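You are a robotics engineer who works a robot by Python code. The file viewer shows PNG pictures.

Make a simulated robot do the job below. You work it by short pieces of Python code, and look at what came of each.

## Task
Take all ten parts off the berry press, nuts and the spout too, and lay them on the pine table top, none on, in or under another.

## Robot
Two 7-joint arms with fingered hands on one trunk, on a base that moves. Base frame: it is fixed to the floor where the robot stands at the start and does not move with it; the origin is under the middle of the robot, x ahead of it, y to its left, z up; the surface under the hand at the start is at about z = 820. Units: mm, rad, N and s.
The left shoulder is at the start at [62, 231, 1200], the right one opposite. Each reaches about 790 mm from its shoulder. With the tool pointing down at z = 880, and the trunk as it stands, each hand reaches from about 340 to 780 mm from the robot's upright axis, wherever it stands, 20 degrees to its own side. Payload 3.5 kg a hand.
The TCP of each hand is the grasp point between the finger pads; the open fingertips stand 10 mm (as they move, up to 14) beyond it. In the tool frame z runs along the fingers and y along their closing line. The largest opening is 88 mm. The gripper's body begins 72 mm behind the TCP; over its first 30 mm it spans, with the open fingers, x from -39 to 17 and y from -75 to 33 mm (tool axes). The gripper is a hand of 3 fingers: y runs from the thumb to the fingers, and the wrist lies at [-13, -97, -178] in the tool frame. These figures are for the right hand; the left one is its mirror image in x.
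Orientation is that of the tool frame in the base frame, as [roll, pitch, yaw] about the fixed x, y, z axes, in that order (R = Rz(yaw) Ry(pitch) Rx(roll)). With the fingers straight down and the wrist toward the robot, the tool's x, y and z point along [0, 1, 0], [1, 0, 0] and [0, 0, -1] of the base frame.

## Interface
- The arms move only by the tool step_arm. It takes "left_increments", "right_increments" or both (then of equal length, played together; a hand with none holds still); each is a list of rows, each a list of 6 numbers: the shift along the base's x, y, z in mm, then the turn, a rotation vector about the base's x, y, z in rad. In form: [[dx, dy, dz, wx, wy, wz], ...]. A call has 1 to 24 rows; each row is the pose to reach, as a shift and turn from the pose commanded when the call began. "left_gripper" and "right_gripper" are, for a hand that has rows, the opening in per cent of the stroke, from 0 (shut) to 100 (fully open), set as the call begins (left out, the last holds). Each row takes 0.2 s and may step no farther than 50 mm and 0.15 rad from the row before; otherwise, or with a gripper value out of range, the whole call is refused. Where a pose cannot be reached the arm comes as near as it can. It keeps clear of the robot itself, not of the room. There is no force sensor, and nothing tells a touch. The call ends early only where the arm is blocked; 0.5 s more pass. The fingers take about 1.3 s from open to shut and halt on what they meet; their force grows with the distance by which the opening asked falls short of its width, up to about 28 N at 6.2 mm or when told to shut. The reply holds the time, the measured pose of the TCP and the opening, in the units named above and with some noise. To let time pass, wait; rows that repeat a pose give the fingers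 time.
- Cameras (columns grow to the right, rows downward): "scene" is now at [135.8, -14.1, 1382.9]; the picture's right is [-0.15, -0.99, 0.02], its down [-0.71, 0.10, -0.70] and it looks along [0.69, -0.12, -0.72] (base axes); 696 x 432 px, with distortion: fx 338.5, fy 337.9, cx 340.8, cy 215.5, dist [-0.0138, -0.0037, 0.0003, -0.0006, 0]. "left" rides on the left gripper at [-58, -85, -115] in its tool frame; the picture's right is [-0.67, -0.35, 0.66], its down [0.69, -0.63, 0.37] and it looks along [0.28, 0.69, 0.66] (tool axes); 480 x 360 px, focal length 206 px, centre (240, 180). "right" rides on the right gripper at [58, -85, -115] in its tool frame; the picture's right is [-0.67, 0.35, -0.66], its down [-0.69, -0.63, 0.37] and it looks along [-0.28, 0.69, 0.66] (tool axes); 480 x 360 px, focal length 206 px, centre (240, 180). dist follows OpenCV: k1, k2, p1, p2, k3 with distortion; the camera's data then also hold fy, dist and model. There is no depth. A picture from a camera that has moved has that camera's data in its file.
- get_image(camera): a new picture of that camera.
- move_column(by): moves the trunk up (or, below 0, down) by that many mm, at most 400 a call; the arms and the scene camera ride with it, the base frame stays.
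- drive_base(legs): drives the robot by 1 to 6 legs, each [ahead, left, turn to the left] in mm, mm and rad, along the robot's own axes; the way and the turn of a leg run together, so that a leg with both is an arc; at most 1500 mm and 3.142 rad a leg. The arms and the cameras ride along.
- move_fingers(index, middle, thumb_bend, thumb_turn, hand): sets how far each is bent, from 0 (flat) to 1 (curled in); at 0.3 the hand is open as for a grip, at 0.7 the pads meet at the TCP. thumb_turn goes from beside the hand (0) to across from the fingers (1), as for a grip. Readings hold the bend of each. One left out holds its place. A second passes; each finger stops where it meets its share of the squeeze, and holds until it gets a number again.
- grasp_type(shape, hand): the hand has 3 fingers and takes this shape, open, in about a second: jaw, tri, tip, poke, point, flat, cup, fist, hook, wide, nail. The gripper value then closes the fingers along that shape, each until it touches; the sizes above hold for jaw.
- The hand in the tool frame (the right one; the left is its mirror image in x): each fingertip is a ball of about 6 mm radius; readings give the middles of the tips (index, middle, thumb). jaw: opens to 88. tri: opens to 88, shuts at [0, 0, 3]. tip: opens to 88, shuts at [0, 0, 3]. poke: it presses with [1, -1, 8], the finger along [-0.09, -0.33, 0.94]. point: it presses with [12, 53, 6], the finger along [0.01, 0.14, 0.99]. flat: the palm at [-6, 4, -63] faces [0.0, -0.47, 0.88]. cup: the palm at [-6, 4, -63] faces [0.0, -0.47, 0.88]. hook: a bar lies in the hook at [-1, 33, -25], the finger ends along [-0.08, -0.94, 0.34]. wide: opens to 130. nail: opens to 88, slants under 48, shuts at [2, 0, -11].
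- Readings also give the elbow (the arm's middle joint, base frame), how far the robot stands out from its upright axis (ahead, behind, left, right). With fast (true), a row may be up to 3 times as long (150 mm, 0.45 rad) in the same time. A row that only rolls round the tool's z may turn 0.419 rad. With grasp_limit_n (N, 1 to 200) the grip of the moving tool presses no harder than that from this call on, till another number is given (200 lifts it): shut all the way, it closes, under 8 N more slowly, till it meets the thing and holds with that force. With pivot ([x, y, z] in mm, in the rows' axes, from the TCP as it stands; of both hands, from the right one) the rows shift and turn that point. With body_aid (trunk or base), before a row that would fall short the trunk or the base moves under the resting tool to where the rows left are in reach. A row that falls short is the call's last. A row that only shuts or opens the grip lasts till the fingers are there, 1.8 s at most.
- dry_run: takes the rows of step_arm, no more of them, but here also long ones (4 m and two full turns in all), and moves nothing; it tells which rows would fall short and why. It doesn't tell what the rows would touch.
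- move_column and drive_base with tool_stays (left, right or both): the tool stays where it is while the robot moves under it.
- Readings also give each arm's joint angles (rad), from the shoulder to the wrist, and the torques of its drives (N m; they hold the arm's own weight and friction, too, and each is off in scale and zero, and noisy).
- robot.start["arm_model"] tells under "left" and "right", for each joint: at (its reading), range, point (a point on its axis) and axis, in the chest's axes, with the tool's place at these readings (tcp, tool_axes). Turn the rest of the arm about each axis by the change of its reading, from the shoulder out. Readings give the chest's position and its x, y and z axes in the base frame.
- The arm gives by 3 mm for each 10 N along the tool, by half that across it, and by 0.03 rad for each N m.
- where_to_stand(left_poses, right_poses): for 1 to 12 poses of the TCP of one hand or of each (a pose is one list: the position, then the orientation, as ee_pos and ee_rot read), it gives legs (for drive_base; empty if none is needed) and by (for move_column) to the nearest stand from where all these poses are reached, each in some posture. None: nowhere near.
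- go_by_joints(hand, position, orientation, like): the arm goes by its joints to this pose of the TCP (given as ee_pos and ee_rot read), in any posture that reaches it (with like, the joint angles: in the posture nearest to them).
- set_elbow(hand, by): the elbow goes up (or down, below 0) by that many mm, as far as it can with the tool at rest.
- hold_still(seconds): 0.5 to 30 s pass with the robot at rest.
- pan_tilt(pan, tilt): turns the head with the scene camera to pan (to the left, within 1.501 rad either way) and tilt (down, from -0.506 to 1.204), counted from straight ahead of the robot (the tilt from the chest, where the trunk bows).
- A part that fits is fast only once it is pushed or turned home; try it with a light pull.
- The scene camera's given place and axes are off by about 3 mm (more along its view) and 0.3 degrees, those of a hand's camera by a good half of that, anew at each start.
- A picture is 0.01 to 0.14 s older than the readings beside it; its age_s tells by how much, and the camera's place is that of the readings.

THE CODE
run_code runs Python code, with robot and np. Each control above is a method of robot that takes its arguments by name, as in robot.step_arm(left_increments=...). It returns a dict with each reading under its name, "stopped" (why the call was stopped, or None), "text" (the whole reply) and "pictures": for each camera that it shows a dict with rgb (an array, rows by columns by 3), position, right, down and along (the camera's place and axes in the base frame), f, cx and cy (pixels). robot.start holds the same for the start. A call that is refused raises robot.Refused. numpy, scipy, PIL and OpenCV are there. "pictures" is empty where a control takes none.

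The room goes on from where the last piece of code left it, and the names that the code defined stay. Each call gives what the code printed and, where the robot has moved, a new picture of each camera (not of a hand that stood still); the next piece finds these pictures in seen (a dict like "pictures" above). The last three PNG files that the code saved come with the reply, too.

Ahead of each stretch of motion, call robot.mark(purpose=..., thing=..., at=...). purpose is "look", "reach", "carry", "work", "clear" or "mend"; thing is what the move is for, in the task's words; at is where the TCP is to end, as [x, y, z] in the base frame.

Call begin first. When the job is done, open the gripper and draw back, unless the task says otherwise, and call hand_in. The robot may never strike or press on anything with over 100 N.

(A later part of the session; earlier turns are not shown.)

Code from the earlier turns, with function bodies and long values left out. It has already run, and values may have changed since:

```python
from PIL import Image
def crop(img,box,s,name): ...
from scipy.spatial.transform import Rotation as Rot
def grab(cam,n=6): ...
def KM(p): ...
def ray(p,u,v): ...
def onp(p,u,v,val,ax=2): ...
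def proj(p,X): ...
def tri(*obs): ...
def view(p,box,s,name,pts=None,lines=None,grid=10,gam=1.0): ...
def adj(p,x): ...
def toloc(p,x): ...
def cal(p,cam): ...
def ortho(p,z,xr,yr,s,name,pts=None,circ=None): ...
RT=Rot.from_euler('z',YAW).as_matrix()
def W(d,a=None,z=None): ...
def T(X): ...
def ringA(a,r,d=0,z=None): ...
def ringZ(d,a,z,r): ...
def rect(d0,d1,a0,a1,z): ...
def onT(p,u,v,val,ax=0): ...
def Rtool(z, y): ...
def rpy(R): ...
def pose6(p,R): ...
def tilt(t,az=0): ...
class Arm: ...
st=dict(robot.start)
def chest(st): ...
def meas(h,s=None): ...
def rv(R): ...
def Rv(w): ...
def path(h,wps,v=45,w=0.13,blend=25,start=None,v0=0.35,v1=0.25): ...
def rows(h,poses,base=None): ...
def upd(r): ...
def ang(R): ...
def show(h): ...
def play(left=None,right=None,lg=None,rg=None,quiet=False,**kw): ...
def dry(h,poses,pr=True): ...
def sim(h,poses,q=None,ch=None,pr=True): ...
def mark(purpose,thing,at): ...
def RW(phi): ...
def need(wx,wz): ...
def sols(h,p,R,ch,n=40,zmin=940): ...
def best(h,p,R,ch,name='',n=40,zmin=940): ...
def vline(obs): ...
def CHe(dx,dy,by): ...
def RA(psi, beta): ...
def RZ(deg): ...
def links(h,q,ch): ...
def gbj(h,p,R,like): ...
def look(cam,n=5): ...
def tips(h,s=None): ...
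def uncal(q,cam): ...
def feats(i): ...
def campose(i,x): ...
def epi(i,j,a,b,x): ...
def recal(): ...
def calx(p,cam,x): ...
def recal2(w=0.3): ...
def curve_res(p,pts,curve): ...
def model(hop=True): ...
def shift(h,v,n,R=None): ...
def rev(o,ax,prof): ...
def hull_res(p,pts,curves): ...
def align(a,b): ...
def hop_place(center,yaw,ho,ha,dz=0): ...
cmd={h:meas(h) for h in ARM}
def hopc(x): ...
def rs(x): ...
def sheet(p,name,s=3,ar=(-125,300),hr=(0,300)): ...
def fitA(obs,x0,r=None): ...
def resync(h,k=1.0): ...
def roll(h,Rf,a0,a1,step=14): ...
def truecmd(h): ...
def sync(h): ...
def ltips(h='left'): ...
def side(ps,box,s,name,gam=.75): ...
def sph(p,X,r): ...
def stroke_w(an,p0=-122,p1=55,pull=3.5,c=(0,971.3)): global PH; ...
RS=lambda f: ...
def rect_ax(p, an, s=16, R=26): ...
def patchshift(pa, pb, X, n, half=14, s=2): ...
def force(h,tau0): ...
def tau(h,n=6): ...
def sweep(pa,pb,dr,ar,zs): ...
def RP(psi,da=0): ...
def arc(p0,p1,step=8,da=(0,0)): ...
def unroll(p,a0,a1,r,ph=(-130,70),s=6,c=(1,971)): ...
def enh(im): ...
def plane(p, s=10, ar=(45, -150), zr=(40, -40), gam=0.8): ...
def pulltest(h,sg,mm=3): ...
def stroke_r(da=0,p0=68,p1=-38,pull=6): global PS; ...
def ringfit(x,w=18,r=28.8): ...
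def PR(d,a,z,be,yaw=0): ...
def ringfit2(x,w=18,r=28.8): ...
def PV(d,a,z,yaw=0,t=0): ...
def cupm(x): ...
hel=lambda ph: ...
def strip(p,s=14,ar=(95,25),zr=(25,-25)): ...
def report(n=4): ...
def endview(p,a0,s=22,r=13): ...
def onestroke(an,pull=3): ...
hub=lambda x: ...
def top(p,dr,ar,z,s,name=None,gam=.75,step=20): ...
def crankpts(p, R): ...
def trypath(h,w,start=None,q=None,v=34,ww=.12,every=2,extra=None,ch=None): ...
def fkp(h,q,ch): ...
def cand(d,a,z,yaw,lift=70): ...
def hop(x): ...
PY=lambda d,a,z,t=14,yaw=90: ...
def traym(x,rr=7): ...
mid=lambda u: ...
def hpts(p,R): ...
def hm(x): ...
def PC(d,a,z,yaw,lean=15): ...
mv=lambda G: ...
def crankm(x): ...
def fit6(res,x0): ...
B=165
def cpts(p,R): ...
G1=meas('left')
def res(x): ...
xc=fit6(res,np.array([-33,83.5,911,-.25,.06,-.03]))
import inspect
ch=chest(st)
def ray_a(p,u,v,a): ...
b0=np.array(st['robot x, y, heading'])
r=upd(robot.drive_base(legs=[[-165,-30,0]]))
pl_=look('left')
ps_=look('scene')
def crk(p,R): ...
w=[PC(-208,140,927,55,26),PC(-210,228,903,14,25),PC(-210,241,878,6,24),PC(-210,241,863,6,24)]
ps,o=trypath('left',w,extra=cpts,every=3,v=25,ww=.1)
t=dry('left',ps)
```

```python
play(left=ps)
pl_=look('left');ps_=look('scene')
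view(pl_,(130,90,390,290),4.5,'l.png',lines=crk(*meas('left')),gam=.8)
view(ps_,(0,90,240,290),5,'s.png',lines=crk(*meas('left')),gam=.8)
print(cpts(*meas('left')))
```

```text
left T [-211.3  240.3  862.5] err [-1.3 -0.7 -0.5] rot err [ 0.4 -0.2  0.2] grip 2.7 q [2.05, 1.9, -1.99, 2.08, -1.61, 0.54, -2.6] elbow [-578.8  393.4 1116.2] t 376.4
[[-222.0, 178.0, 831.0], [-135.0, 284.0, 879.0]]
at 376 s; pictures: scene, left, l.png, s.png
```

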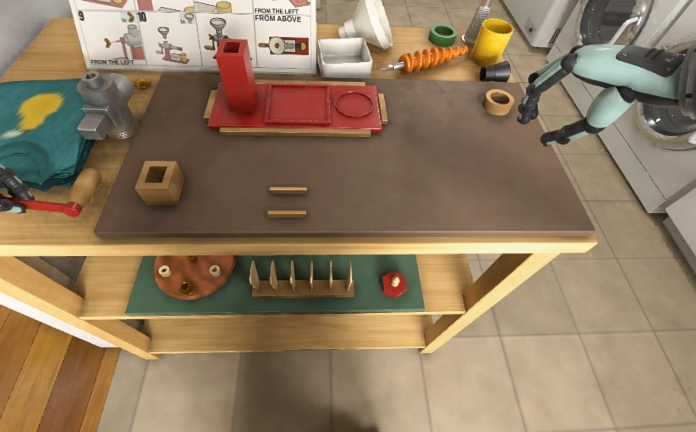

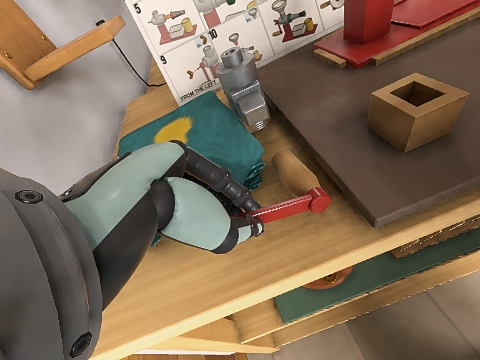

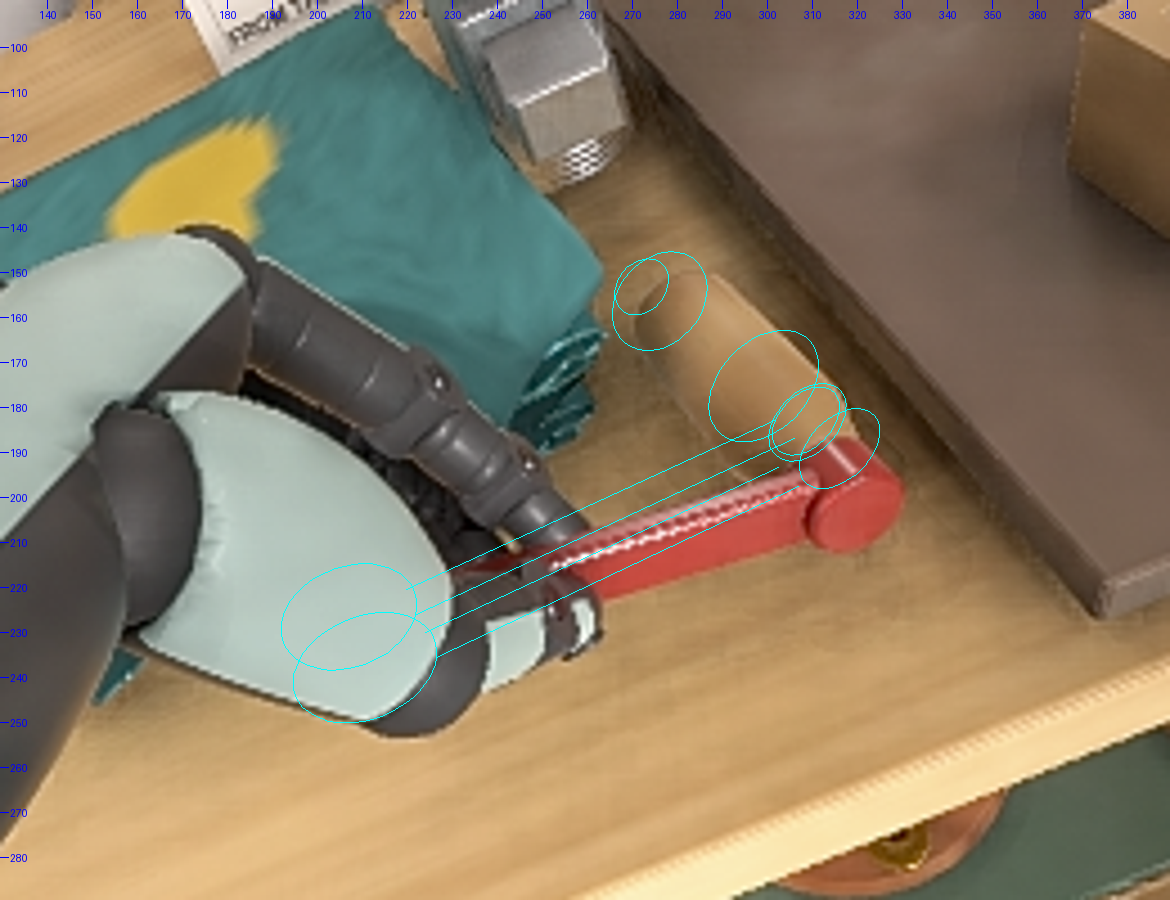

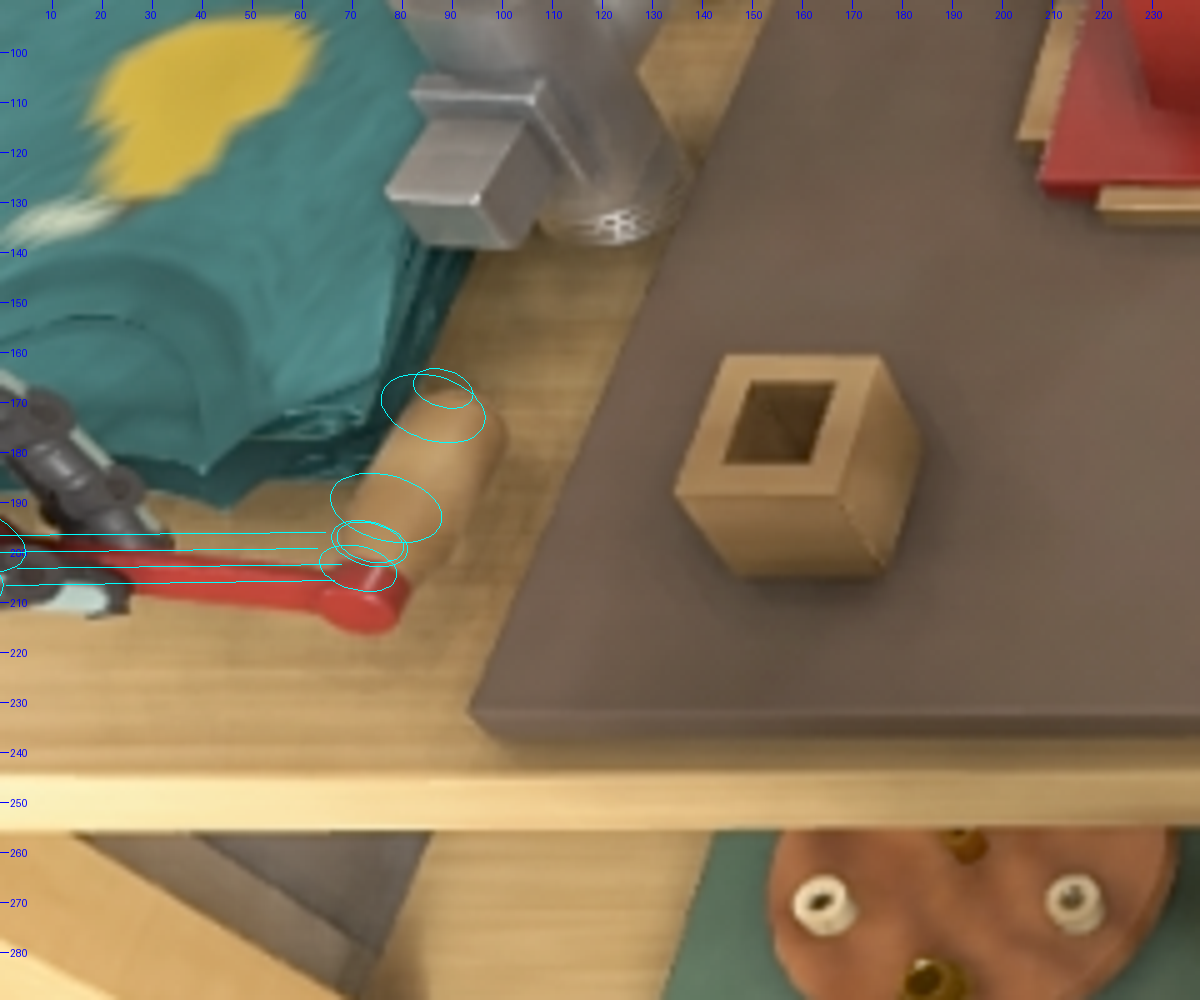

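```python
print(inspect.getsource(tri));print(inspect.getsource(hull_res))
B=tri([(pl_,(319.5,203.3)),(ps_,(72.7,211.7))]);print(B)
```

```text
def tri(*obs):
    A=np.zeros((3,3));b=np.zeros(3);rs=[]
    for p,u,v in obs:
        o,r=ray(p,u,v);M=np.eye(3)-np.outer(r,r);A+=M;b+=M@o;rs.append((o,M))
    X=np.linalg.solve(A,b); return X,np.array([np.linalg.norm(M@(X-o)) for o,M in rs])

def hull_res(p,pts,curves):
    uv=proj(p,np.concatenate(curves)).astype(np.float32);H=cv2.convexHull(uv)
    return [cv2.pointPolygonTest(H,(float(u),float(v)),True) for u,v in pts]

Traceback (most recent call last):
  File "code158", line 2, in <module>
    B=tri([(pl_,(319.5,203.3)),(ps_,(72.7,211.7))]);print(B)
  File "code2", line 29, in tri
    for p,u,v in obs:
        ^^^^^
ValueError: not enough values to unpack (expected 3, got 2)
at 376 s; pictures: none, as the robot has not moved
```

```python
B,e=tri((pl_,319.5,203.3),(ps_,72.7,211.7));print(T(B),e)
def res(x):
    hub,boss,han,arm=crankm(x);r=[]
    r+=hull_res(pl_,[(330.3,199),(318,212),(309,205),(325,209)],boss)
    r+=hull_res(ps_,[(72,216),(81.5,207),(64,210)],boss)
    r+=hull_res(pl_,[(271,160),(284,149.5),(300,160),(314,175),(284,184)],han)
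    r+=hull_res(ps_,[(101,177),(90,167.5),(75,183),(93,196)],han)
    r+=hull_res(pl_,[(270,221.3),(300,211.6),(270,205.5),(300,195.3)],arm)
    r+=hull_res(ps_,[(30,208.7),(60,212.3),(40,200.3),(60,203)],arm)
    return np.array(r)
x2=fit6(res,np.array([-211,231,855,0,0,0.])+np.r_[0,0,0,Rot.from_matrix(RZ(-82.5)@Rv(np.radians([-10,20,0]))).as_rotvec()])
P_=T(np.concatenate(sum(crankm(x2),[])));print(P_.min(0),P_.max(0))
for L in sum(crankm(x2),[])[:8]:print(T(L).mean(0).round(1),T(L)[:,2].min().round(1))
view(pl_,(130,90,390,290),4.5,'l.png',lines=sum(crankm(x2),[]),gam=.8)
ltips()
top(pl_,(-270,-60),(130,330),820,5,'t.png',step=10)
```

```text
[-213.5  186.9  843.9] [0.1 0.1]
[-212.3  227.9  858. ] [ 10.7  18.7 -85.2] [-0.5 -1.1  0.6 -1.4 -0.2  0.5 -1.  -1.9 -0.7  0.   0.6 -1.6 -1.6 -0.5
  0.7 -0.7 -0.3  0.8  0.7 -1.4  0.1  0.1 -0.5 -0.3]
[-219.9  176.4  827.3] [-141.7  281.1  884. ]
[-218.6  268.5  872.6] 861.0
[-206.6  269.4  871.7] 860.1
[-214.5  186.4  844.2] 836.2
[-205.6  187.1  843.5] 835.5
[-205.1  187.2  843.5] 836.4
[-192.2  188.1  842.5] 830.4
[-151.4  191.5  839.4] 827.3
[-142.5  192.3  838.7] 831.6
[[-4.8, 5.9, 2.7], [9.7, 5.6, 2.5], [0.8, -6.5, 1.9]] [array([-204.8,  235.5,  862. ]), array([-206.5,  248.7,  856.3]), array([-217.7,  239.5,  860.4])]
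at 376 s; pictures: l.png, t.png
```

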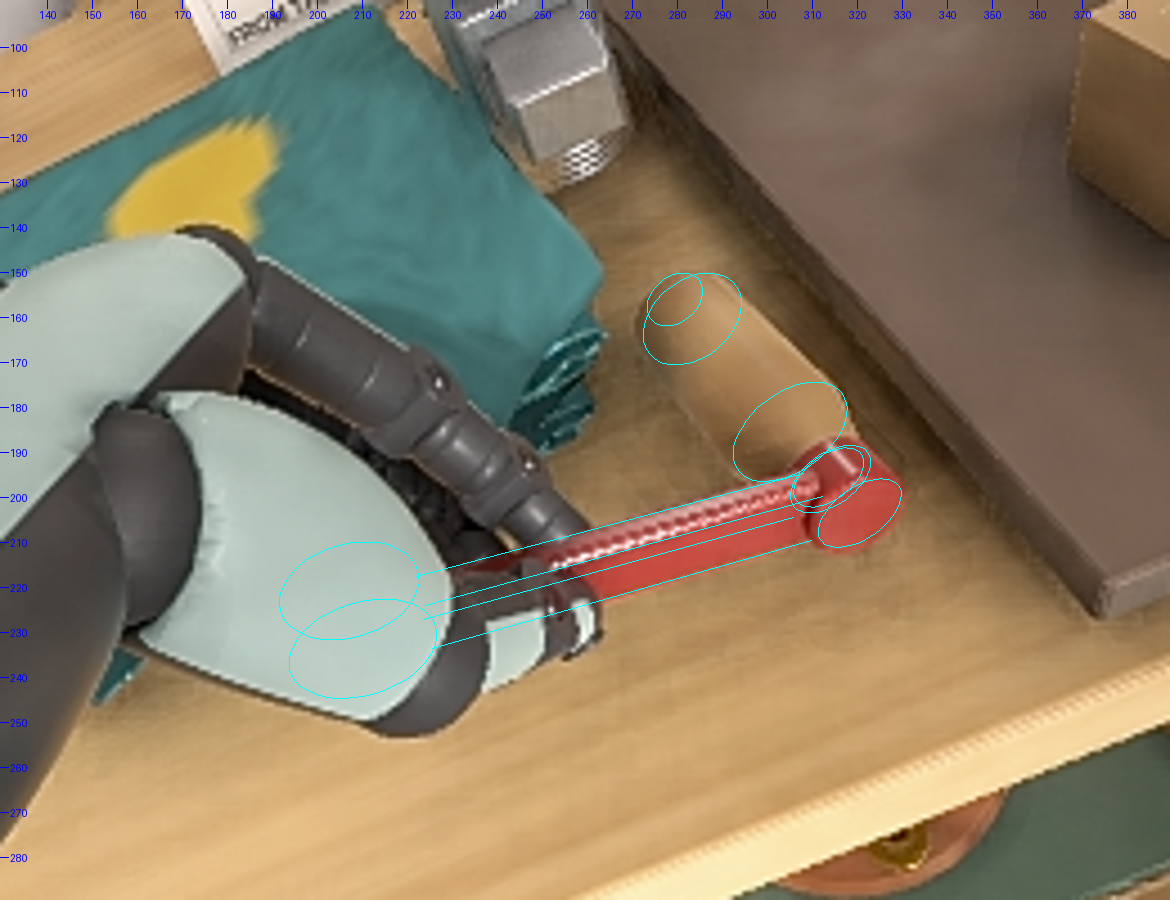

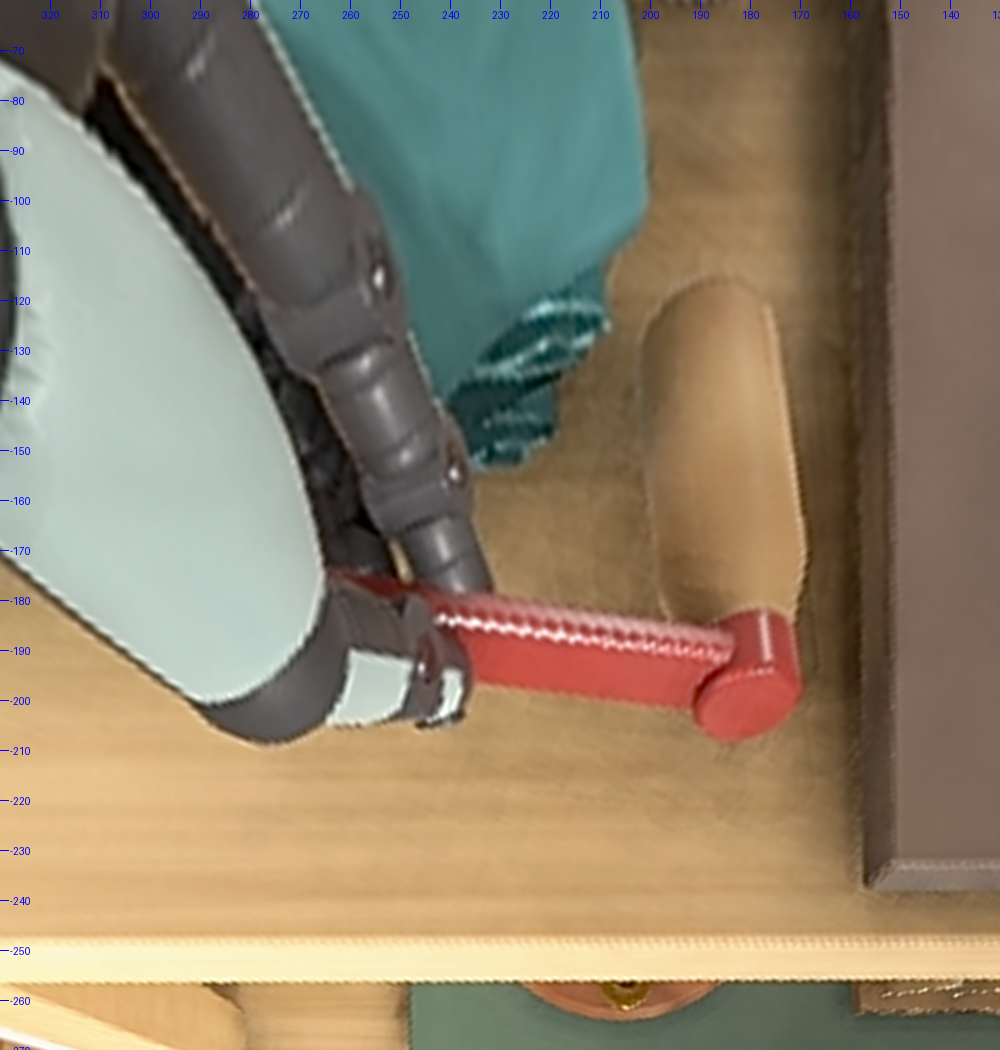

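```python
mark('carry','crank',W(-208,244,834.5))
play(left=path('left',[PC(-208,244,834.5,6,24)],v=7,w=.05))
pl_=look('left');ps_=look('scene')
view(pl_,(130,90,390,290),4.5,'l.png',gam=.8)
view(ps_,(0,130,160,270),7,'s.png',gam=.8)
ltips()
```

```text
left T [-207.7  243.4  835.3] err [ 0.3 -0.6  0.8] rot err [ 0.2 -0.2  0.2] grip 3.0 q [1.98, 1.85, -2.02, 2.05, -1.62, 0.43, -2.56] elbow [-568.1  392.1 1115.9] t 378.2
[[-1.3, 4.0, 2.3], [9.7, 5.6, 2.5], [1.2, -8.6, 2.6]] [array([-203.5,  241.7,  833.7]), array([-203. ,  251.8,  829.1]), array([-216.3,  242.5,  832.4])]
at 378 s; pictures: scene, left, l.png, s.png
```

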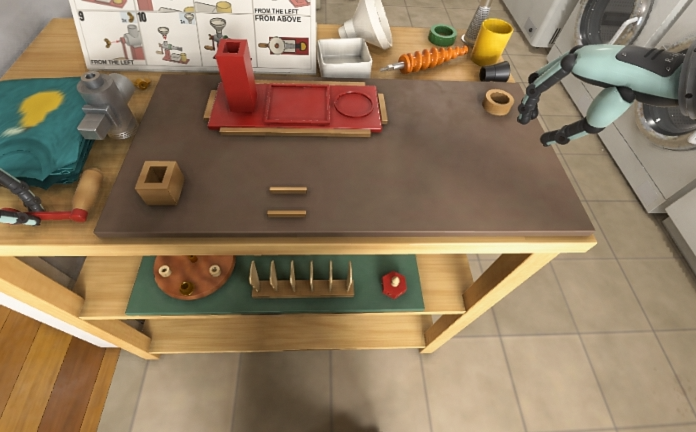

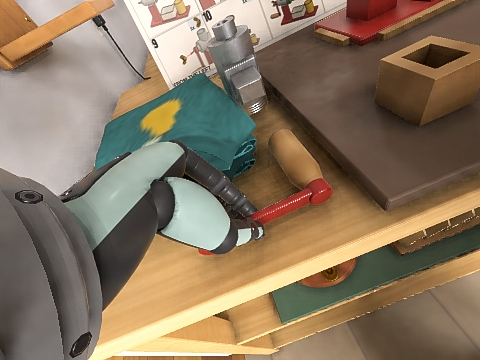

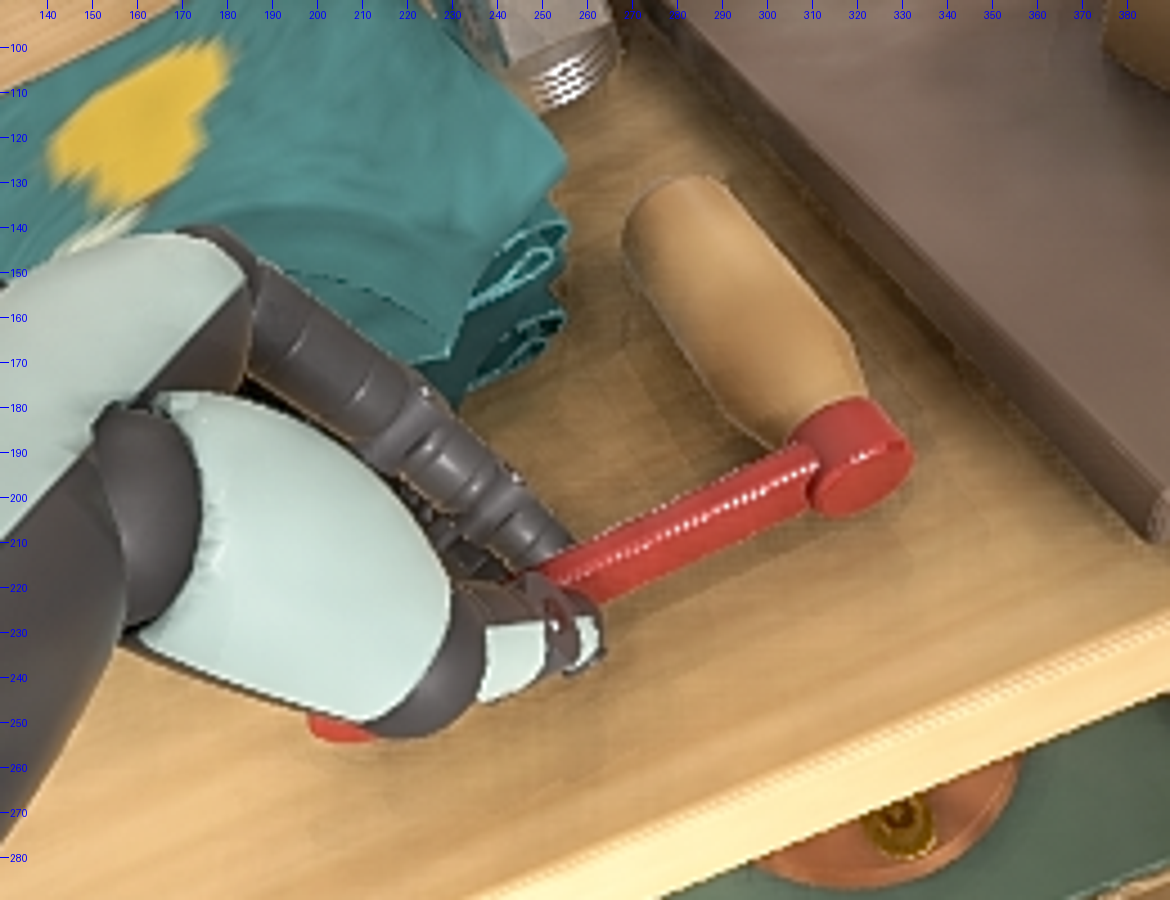

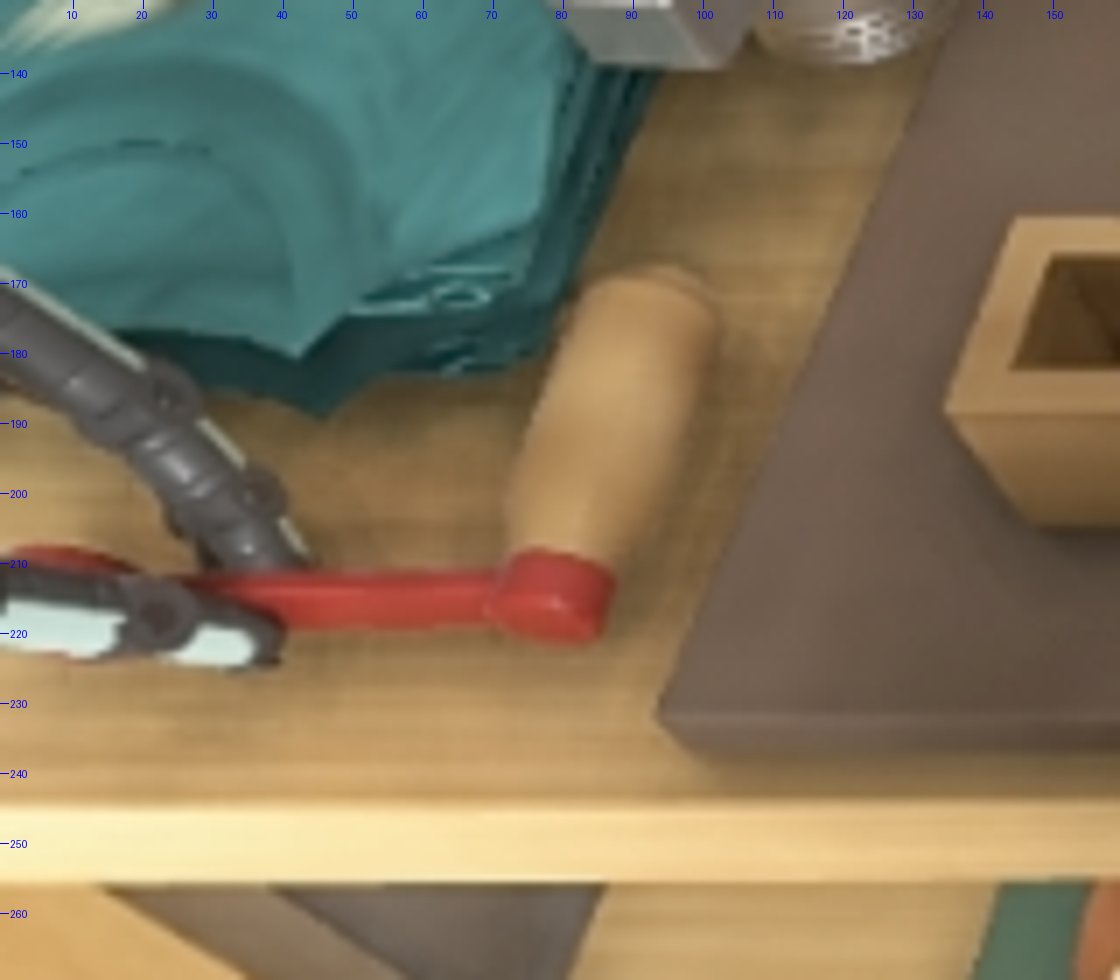

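```python
mark('clear','crank',W(-240,235,970))
up=path('left',[PC(-208,244,880,6,24)],v=16,w=.05,v1=1)
up2=path('left',[PC(-212,244,915,8,22),PC(-240,235,970,15,15)],start=up[-1],v=40,w=.1,v0=.5)
dry('left',up+up2)
play(left=[cmd['left']]*3+up,lg=28,quiet=True)
play(left=up2,lg=100)
pl_=look('left');ps_=look('scene')
view(pl_,(0,0,480,360),2.5,'l.png',grid=40,gam=.8)
view(ps_,(0,0,560,270),2.6,'s.png',grid=20,gam=.8)
```

```text
9 every row is in reach
left T [-240.4  235.3  969.1] err [-0.4  0.3 -0.9] rot err [ 0.5 -0.2  0.3] grip 81.8 q [2.18, 2.0, -1.66, 2.24, -1.92, 1.18, -2.45] elbow [-612.2  390.1 1124.2] t 382.4
at 384 s; pictures: scene, left, l.png, s.png
```

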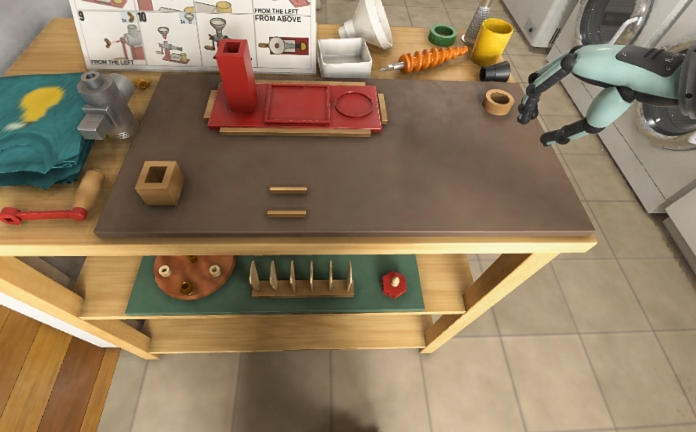

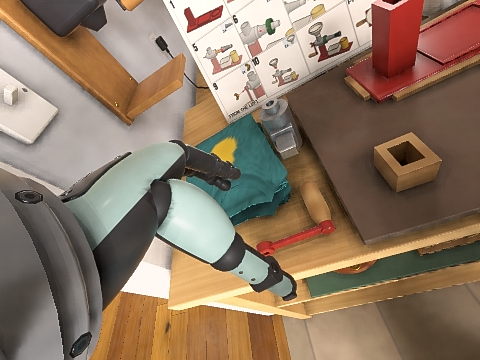

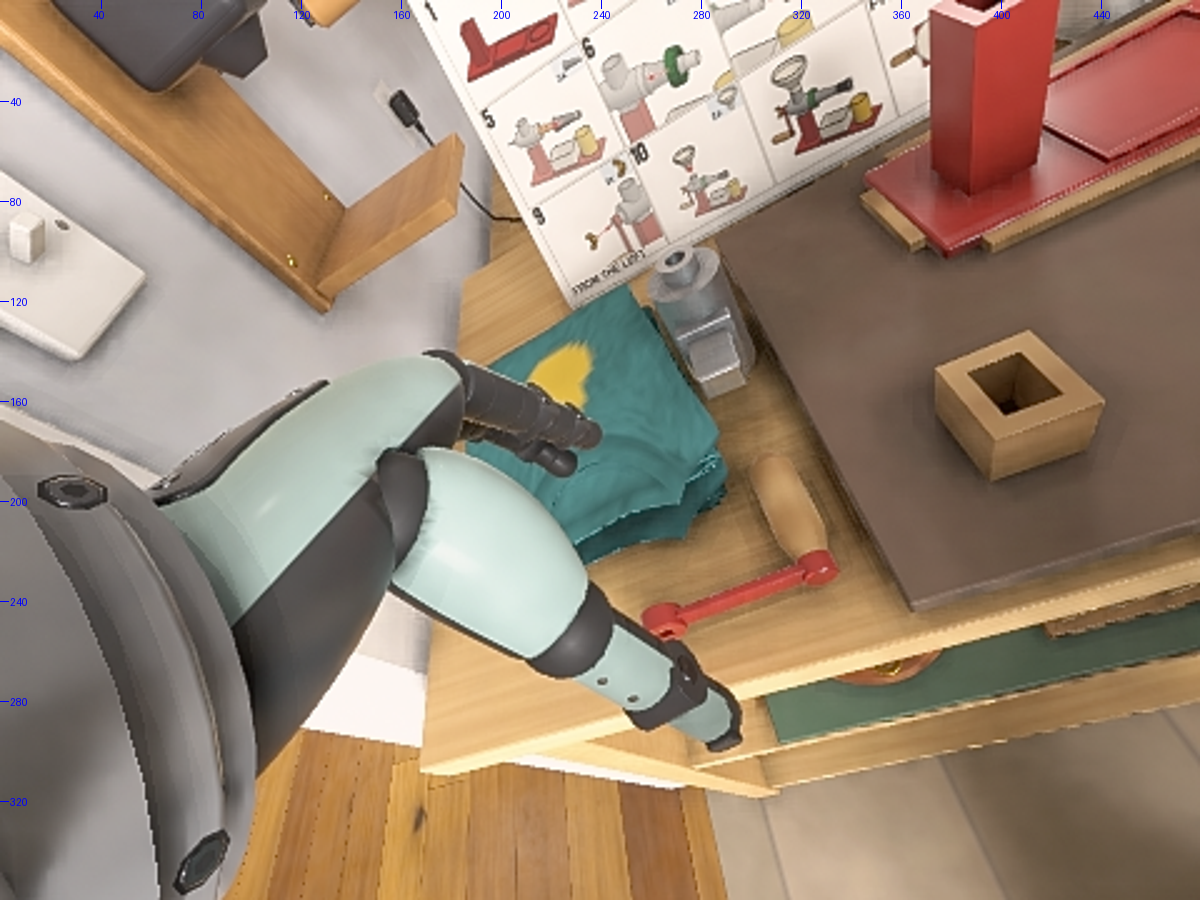

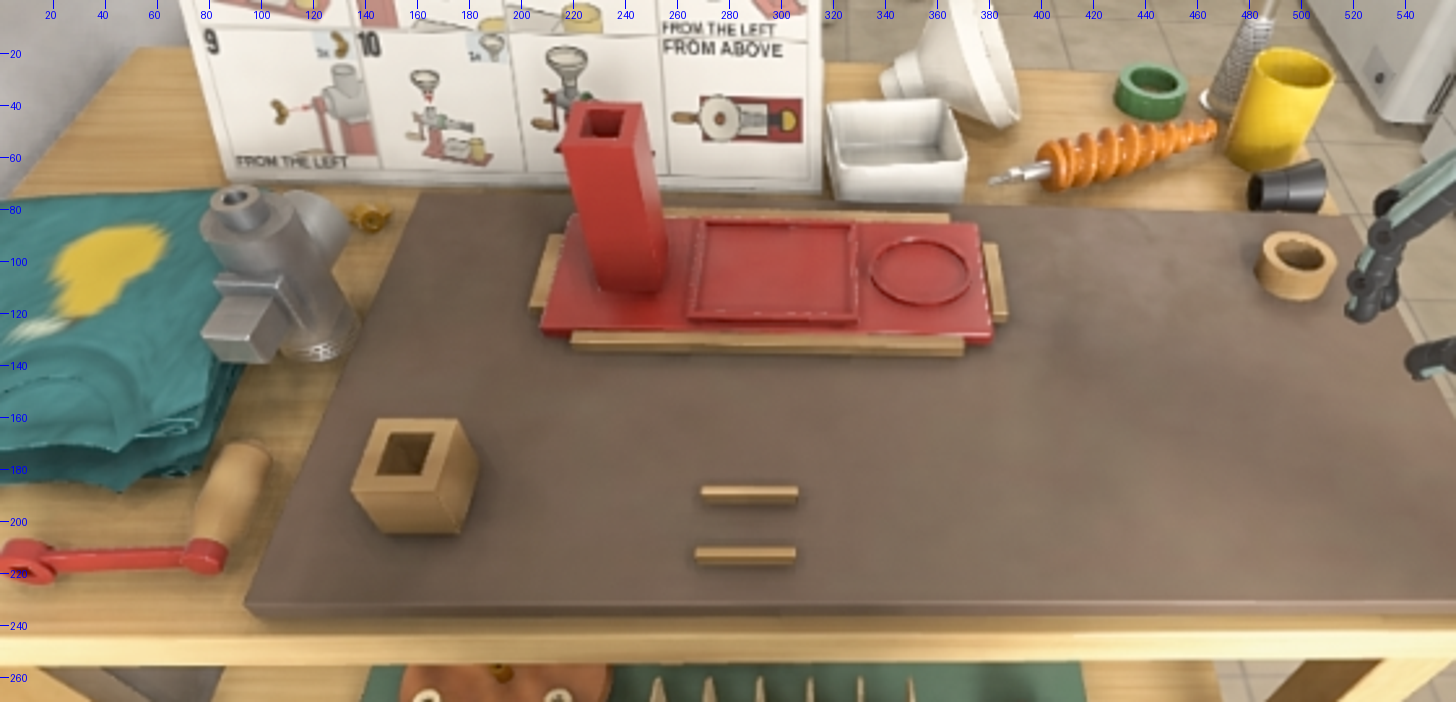

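```python
A0=ps_
mark('clear','berry press parts',W(-250,-350,1005))
pr=path('right',[(W(-250,-350,1005),cmd['right'][1])],v=12);dry('right',pr)
play(right=pr,rg=100)
ps_=look('scene',9);pr_=look('right')
print(st['left_grip_width'],st['right_grip_width'])
D=np.abs(ps_['rgb'].astype(float)-A0['rgb']).sum(2)
Image.fromarray(np.clip(D*3,0,255).astype(np.uint8)).resize((1392,864)).save('d.png')
view(ps_,(300,0,540,110),6,'s.png',grid=20,gam=.9)
view(ps_,(0,50,200,250),5,'t.png',grid=20,gam=.8)
```

```text
7 every row is in reach
right T [-250.1 -350.  1003.6] err [-0.1  0.  -1.4] rot err [-0.   0.3  0.2] grip 82.0 q [1.3, 2.35, -0.72, 2.52, 2.15, -0.58, 0.43] elbow [-584.7 -619.3 1186.3] t 386.3
81.8 82.0
at 389 s; pictures: scene, right, d.png, s.png, t.png
```

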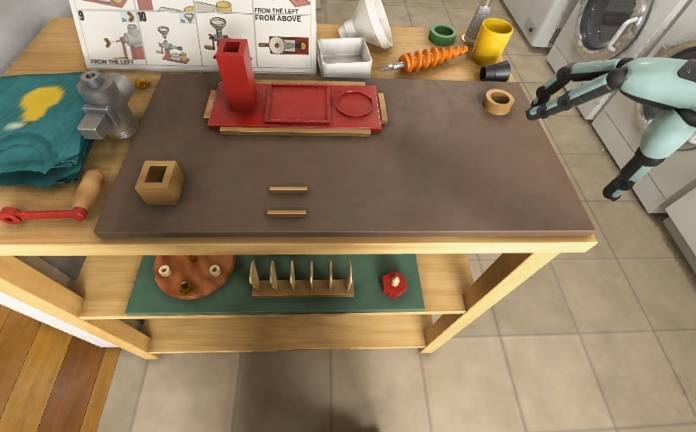

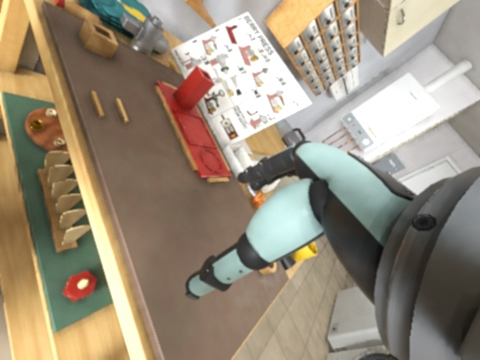

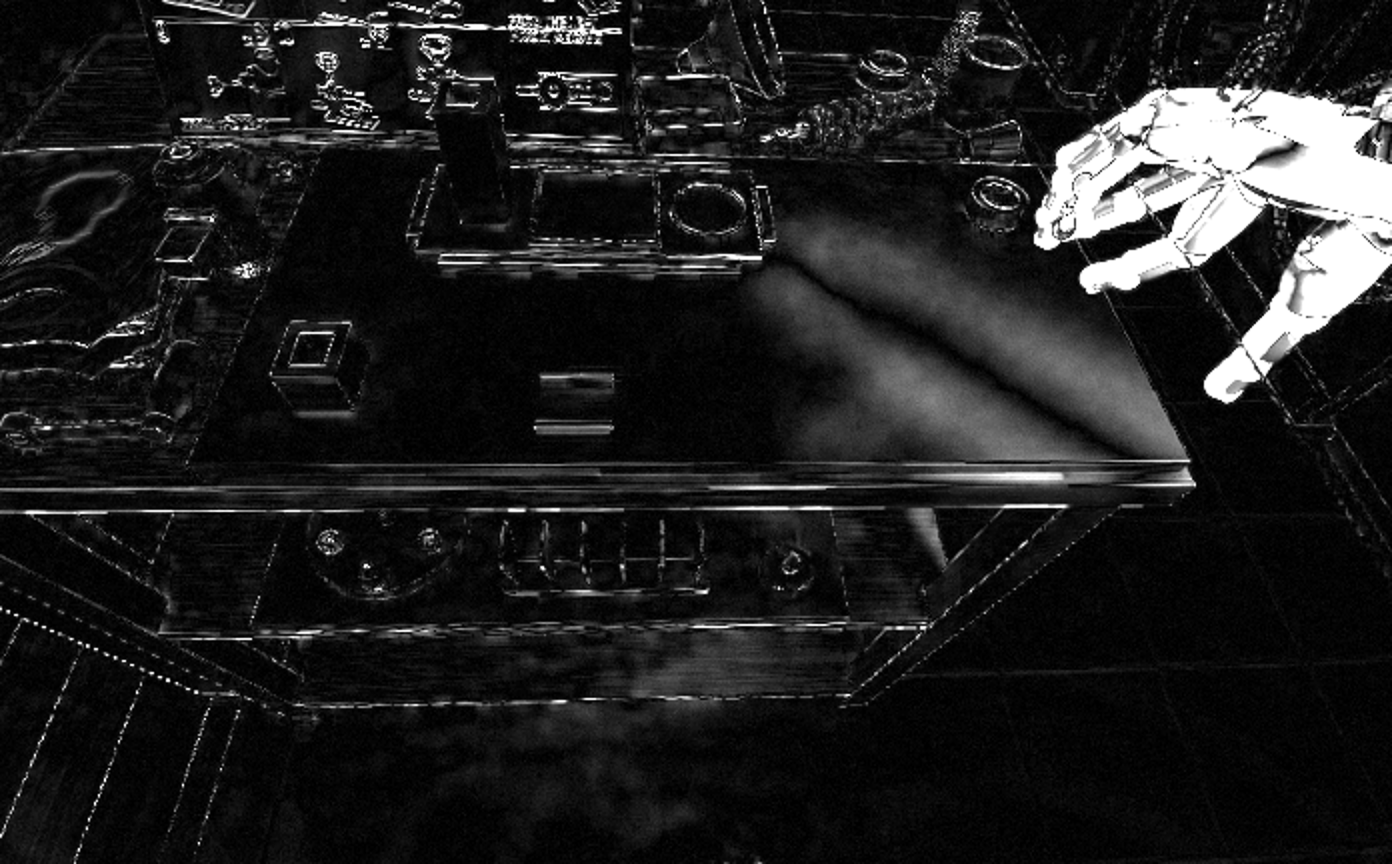

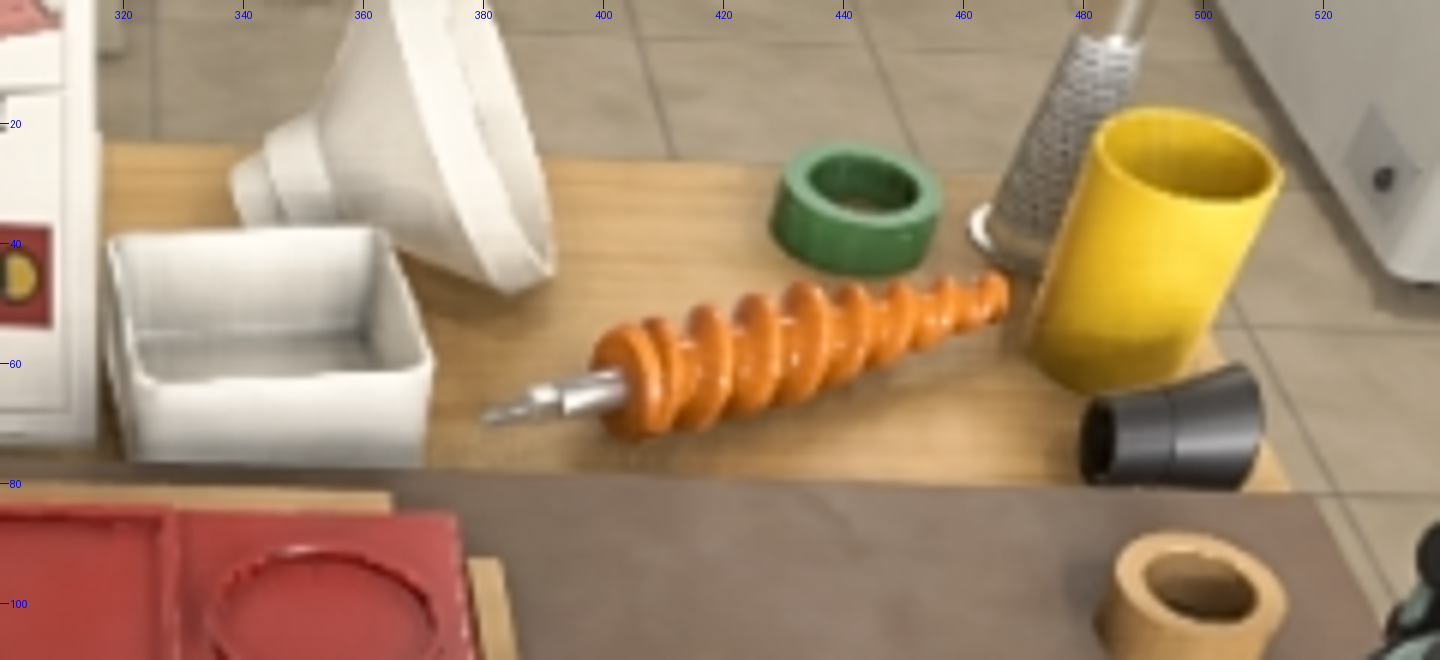

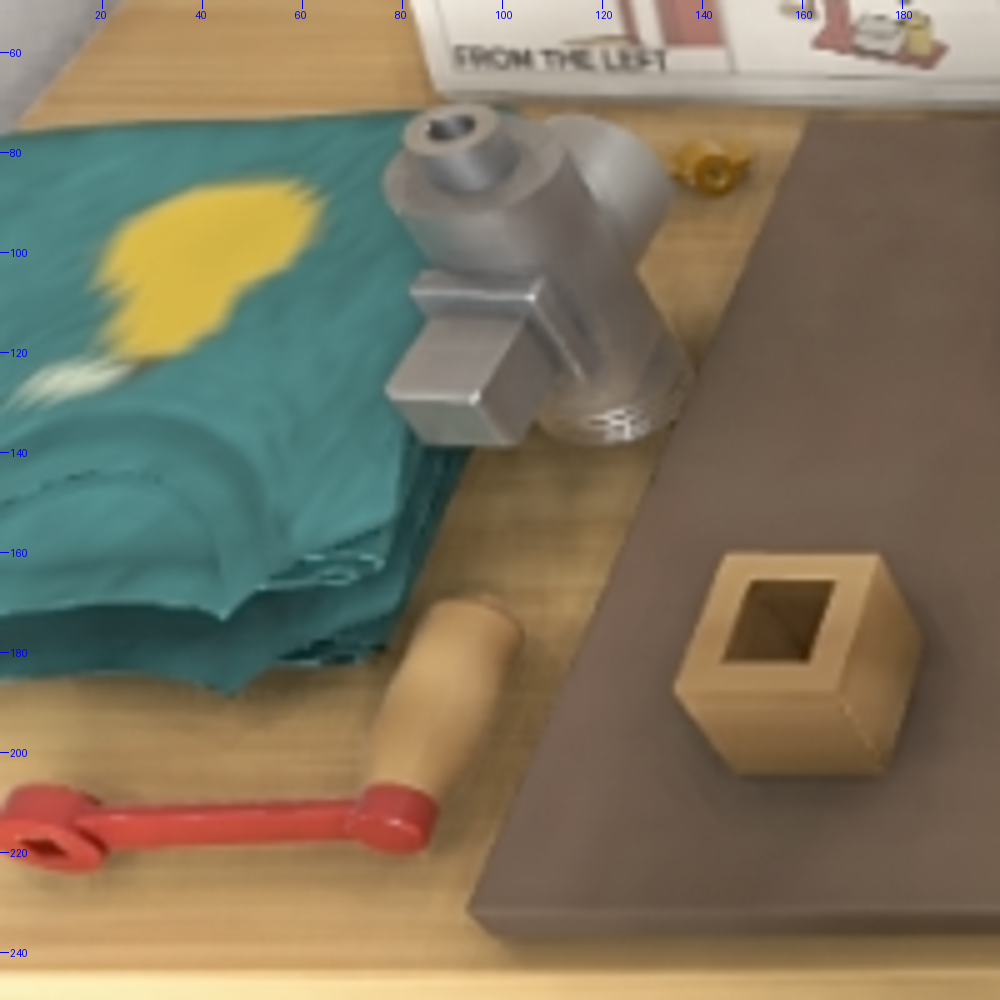

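```python
S0=cal(dict(robot.start['pictures']['scene']),'scene')
I0=top(S0,(-260,140),(140,460),842,2);I1=top(ps_,(-260,140),(140,460),842,2)
I=Image.new('RGB',(I0.width*2,I0.height));I.paste(I0,(0,0));I.paste(I1,(I0.width,0));I.save('a.png')
I0=top(S0,(-260,330),(-520,200),835,1.1,step=40);I1=top(ps_,(-260,330),(-520,200),835,1.1,step=40)
I=Image.new('RGB',(I0.width*2,I0.height));I.paste(I0,(0,0));I.paste(I1,(I0.width,0));I.save('b.png')
top(ps_,(70,340),(-530,-90),820,3.2,'c.png')
```

```text
at 389 s; pictures: a.png, b.png, c.png
```

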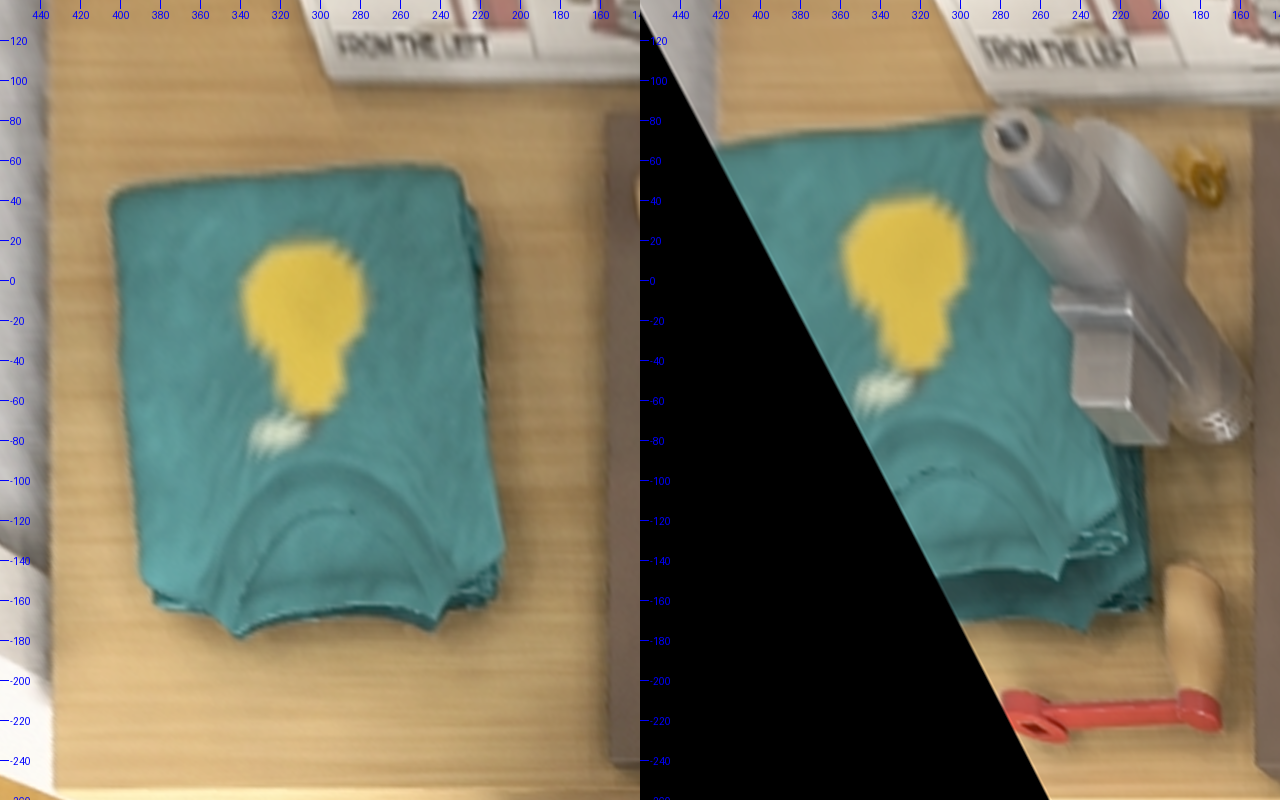

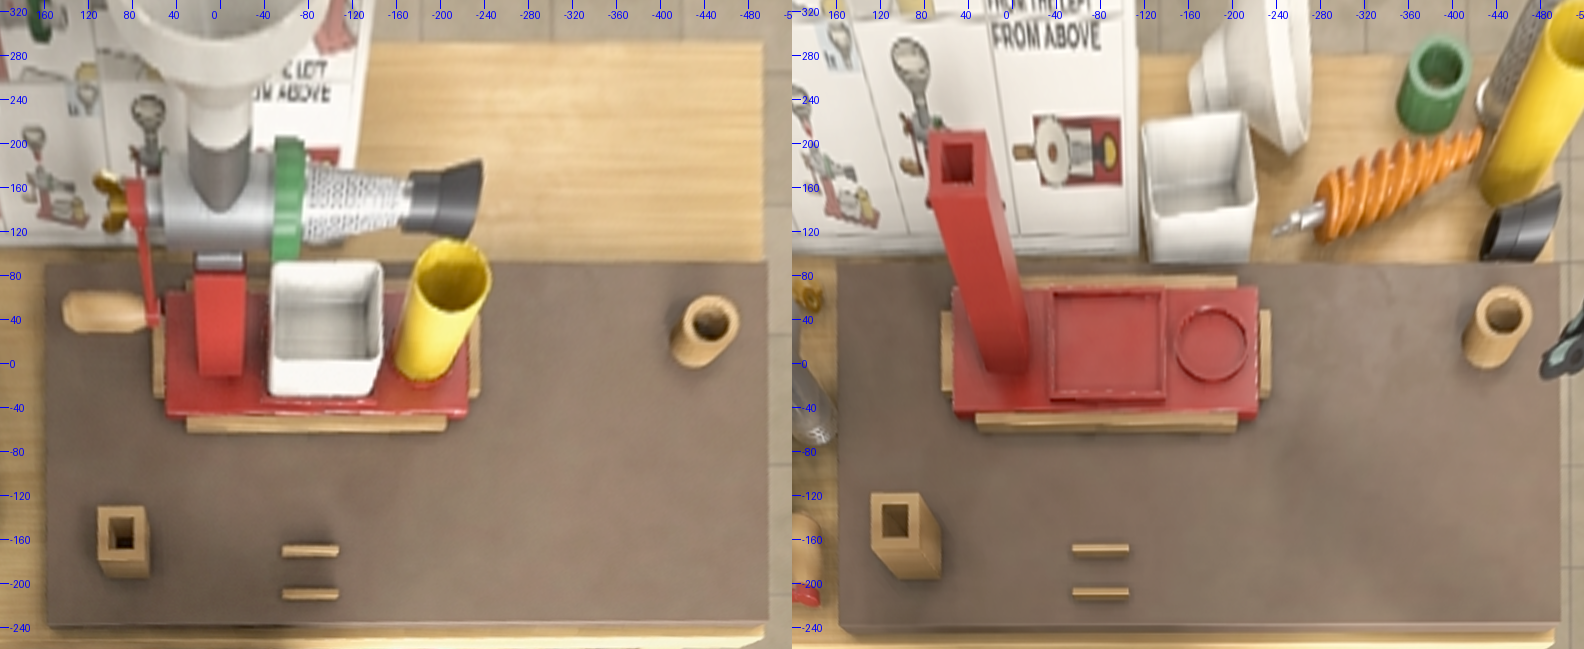

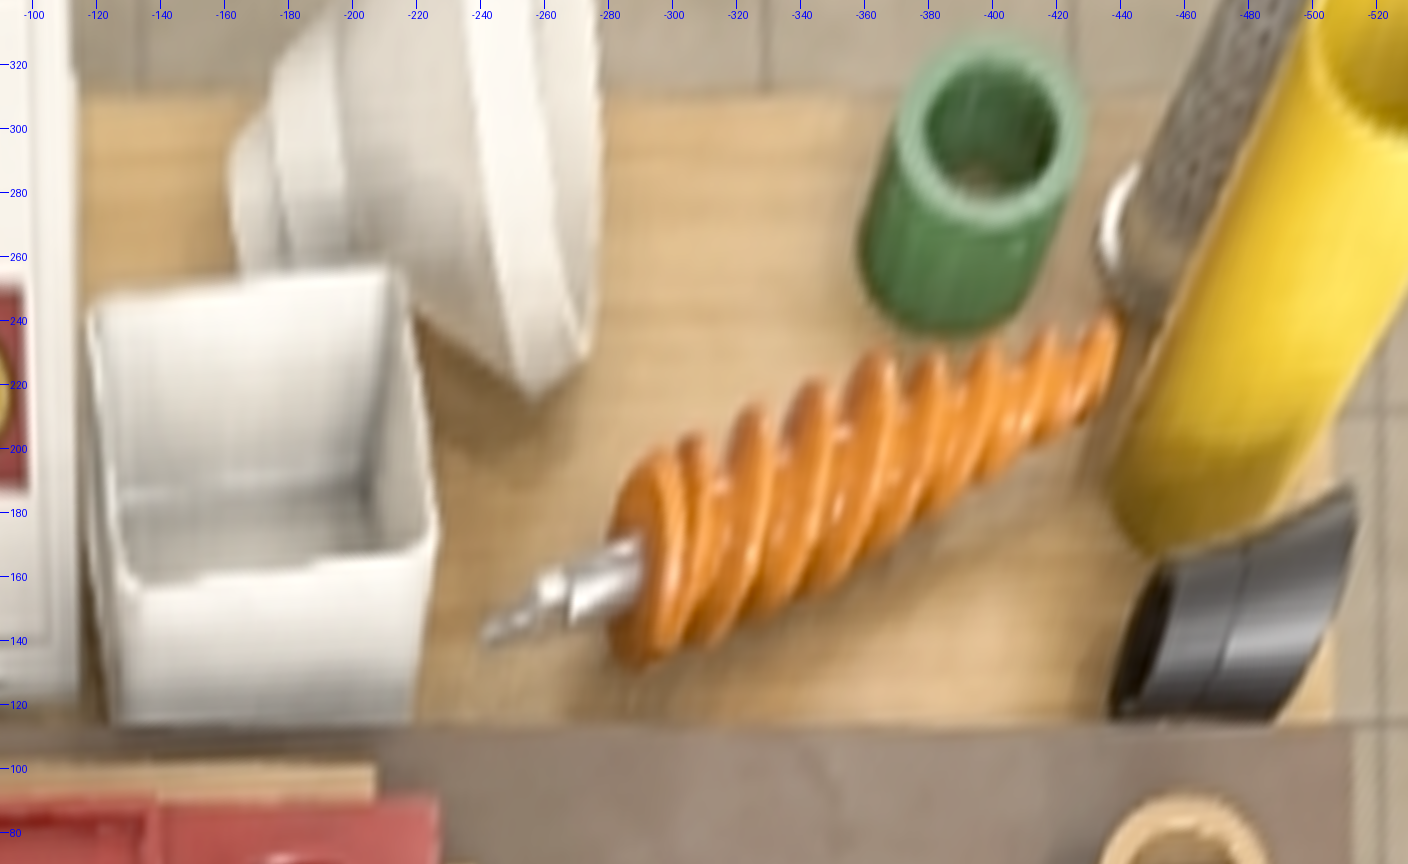

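Request:
hand_in()

```text
Handed in.
```

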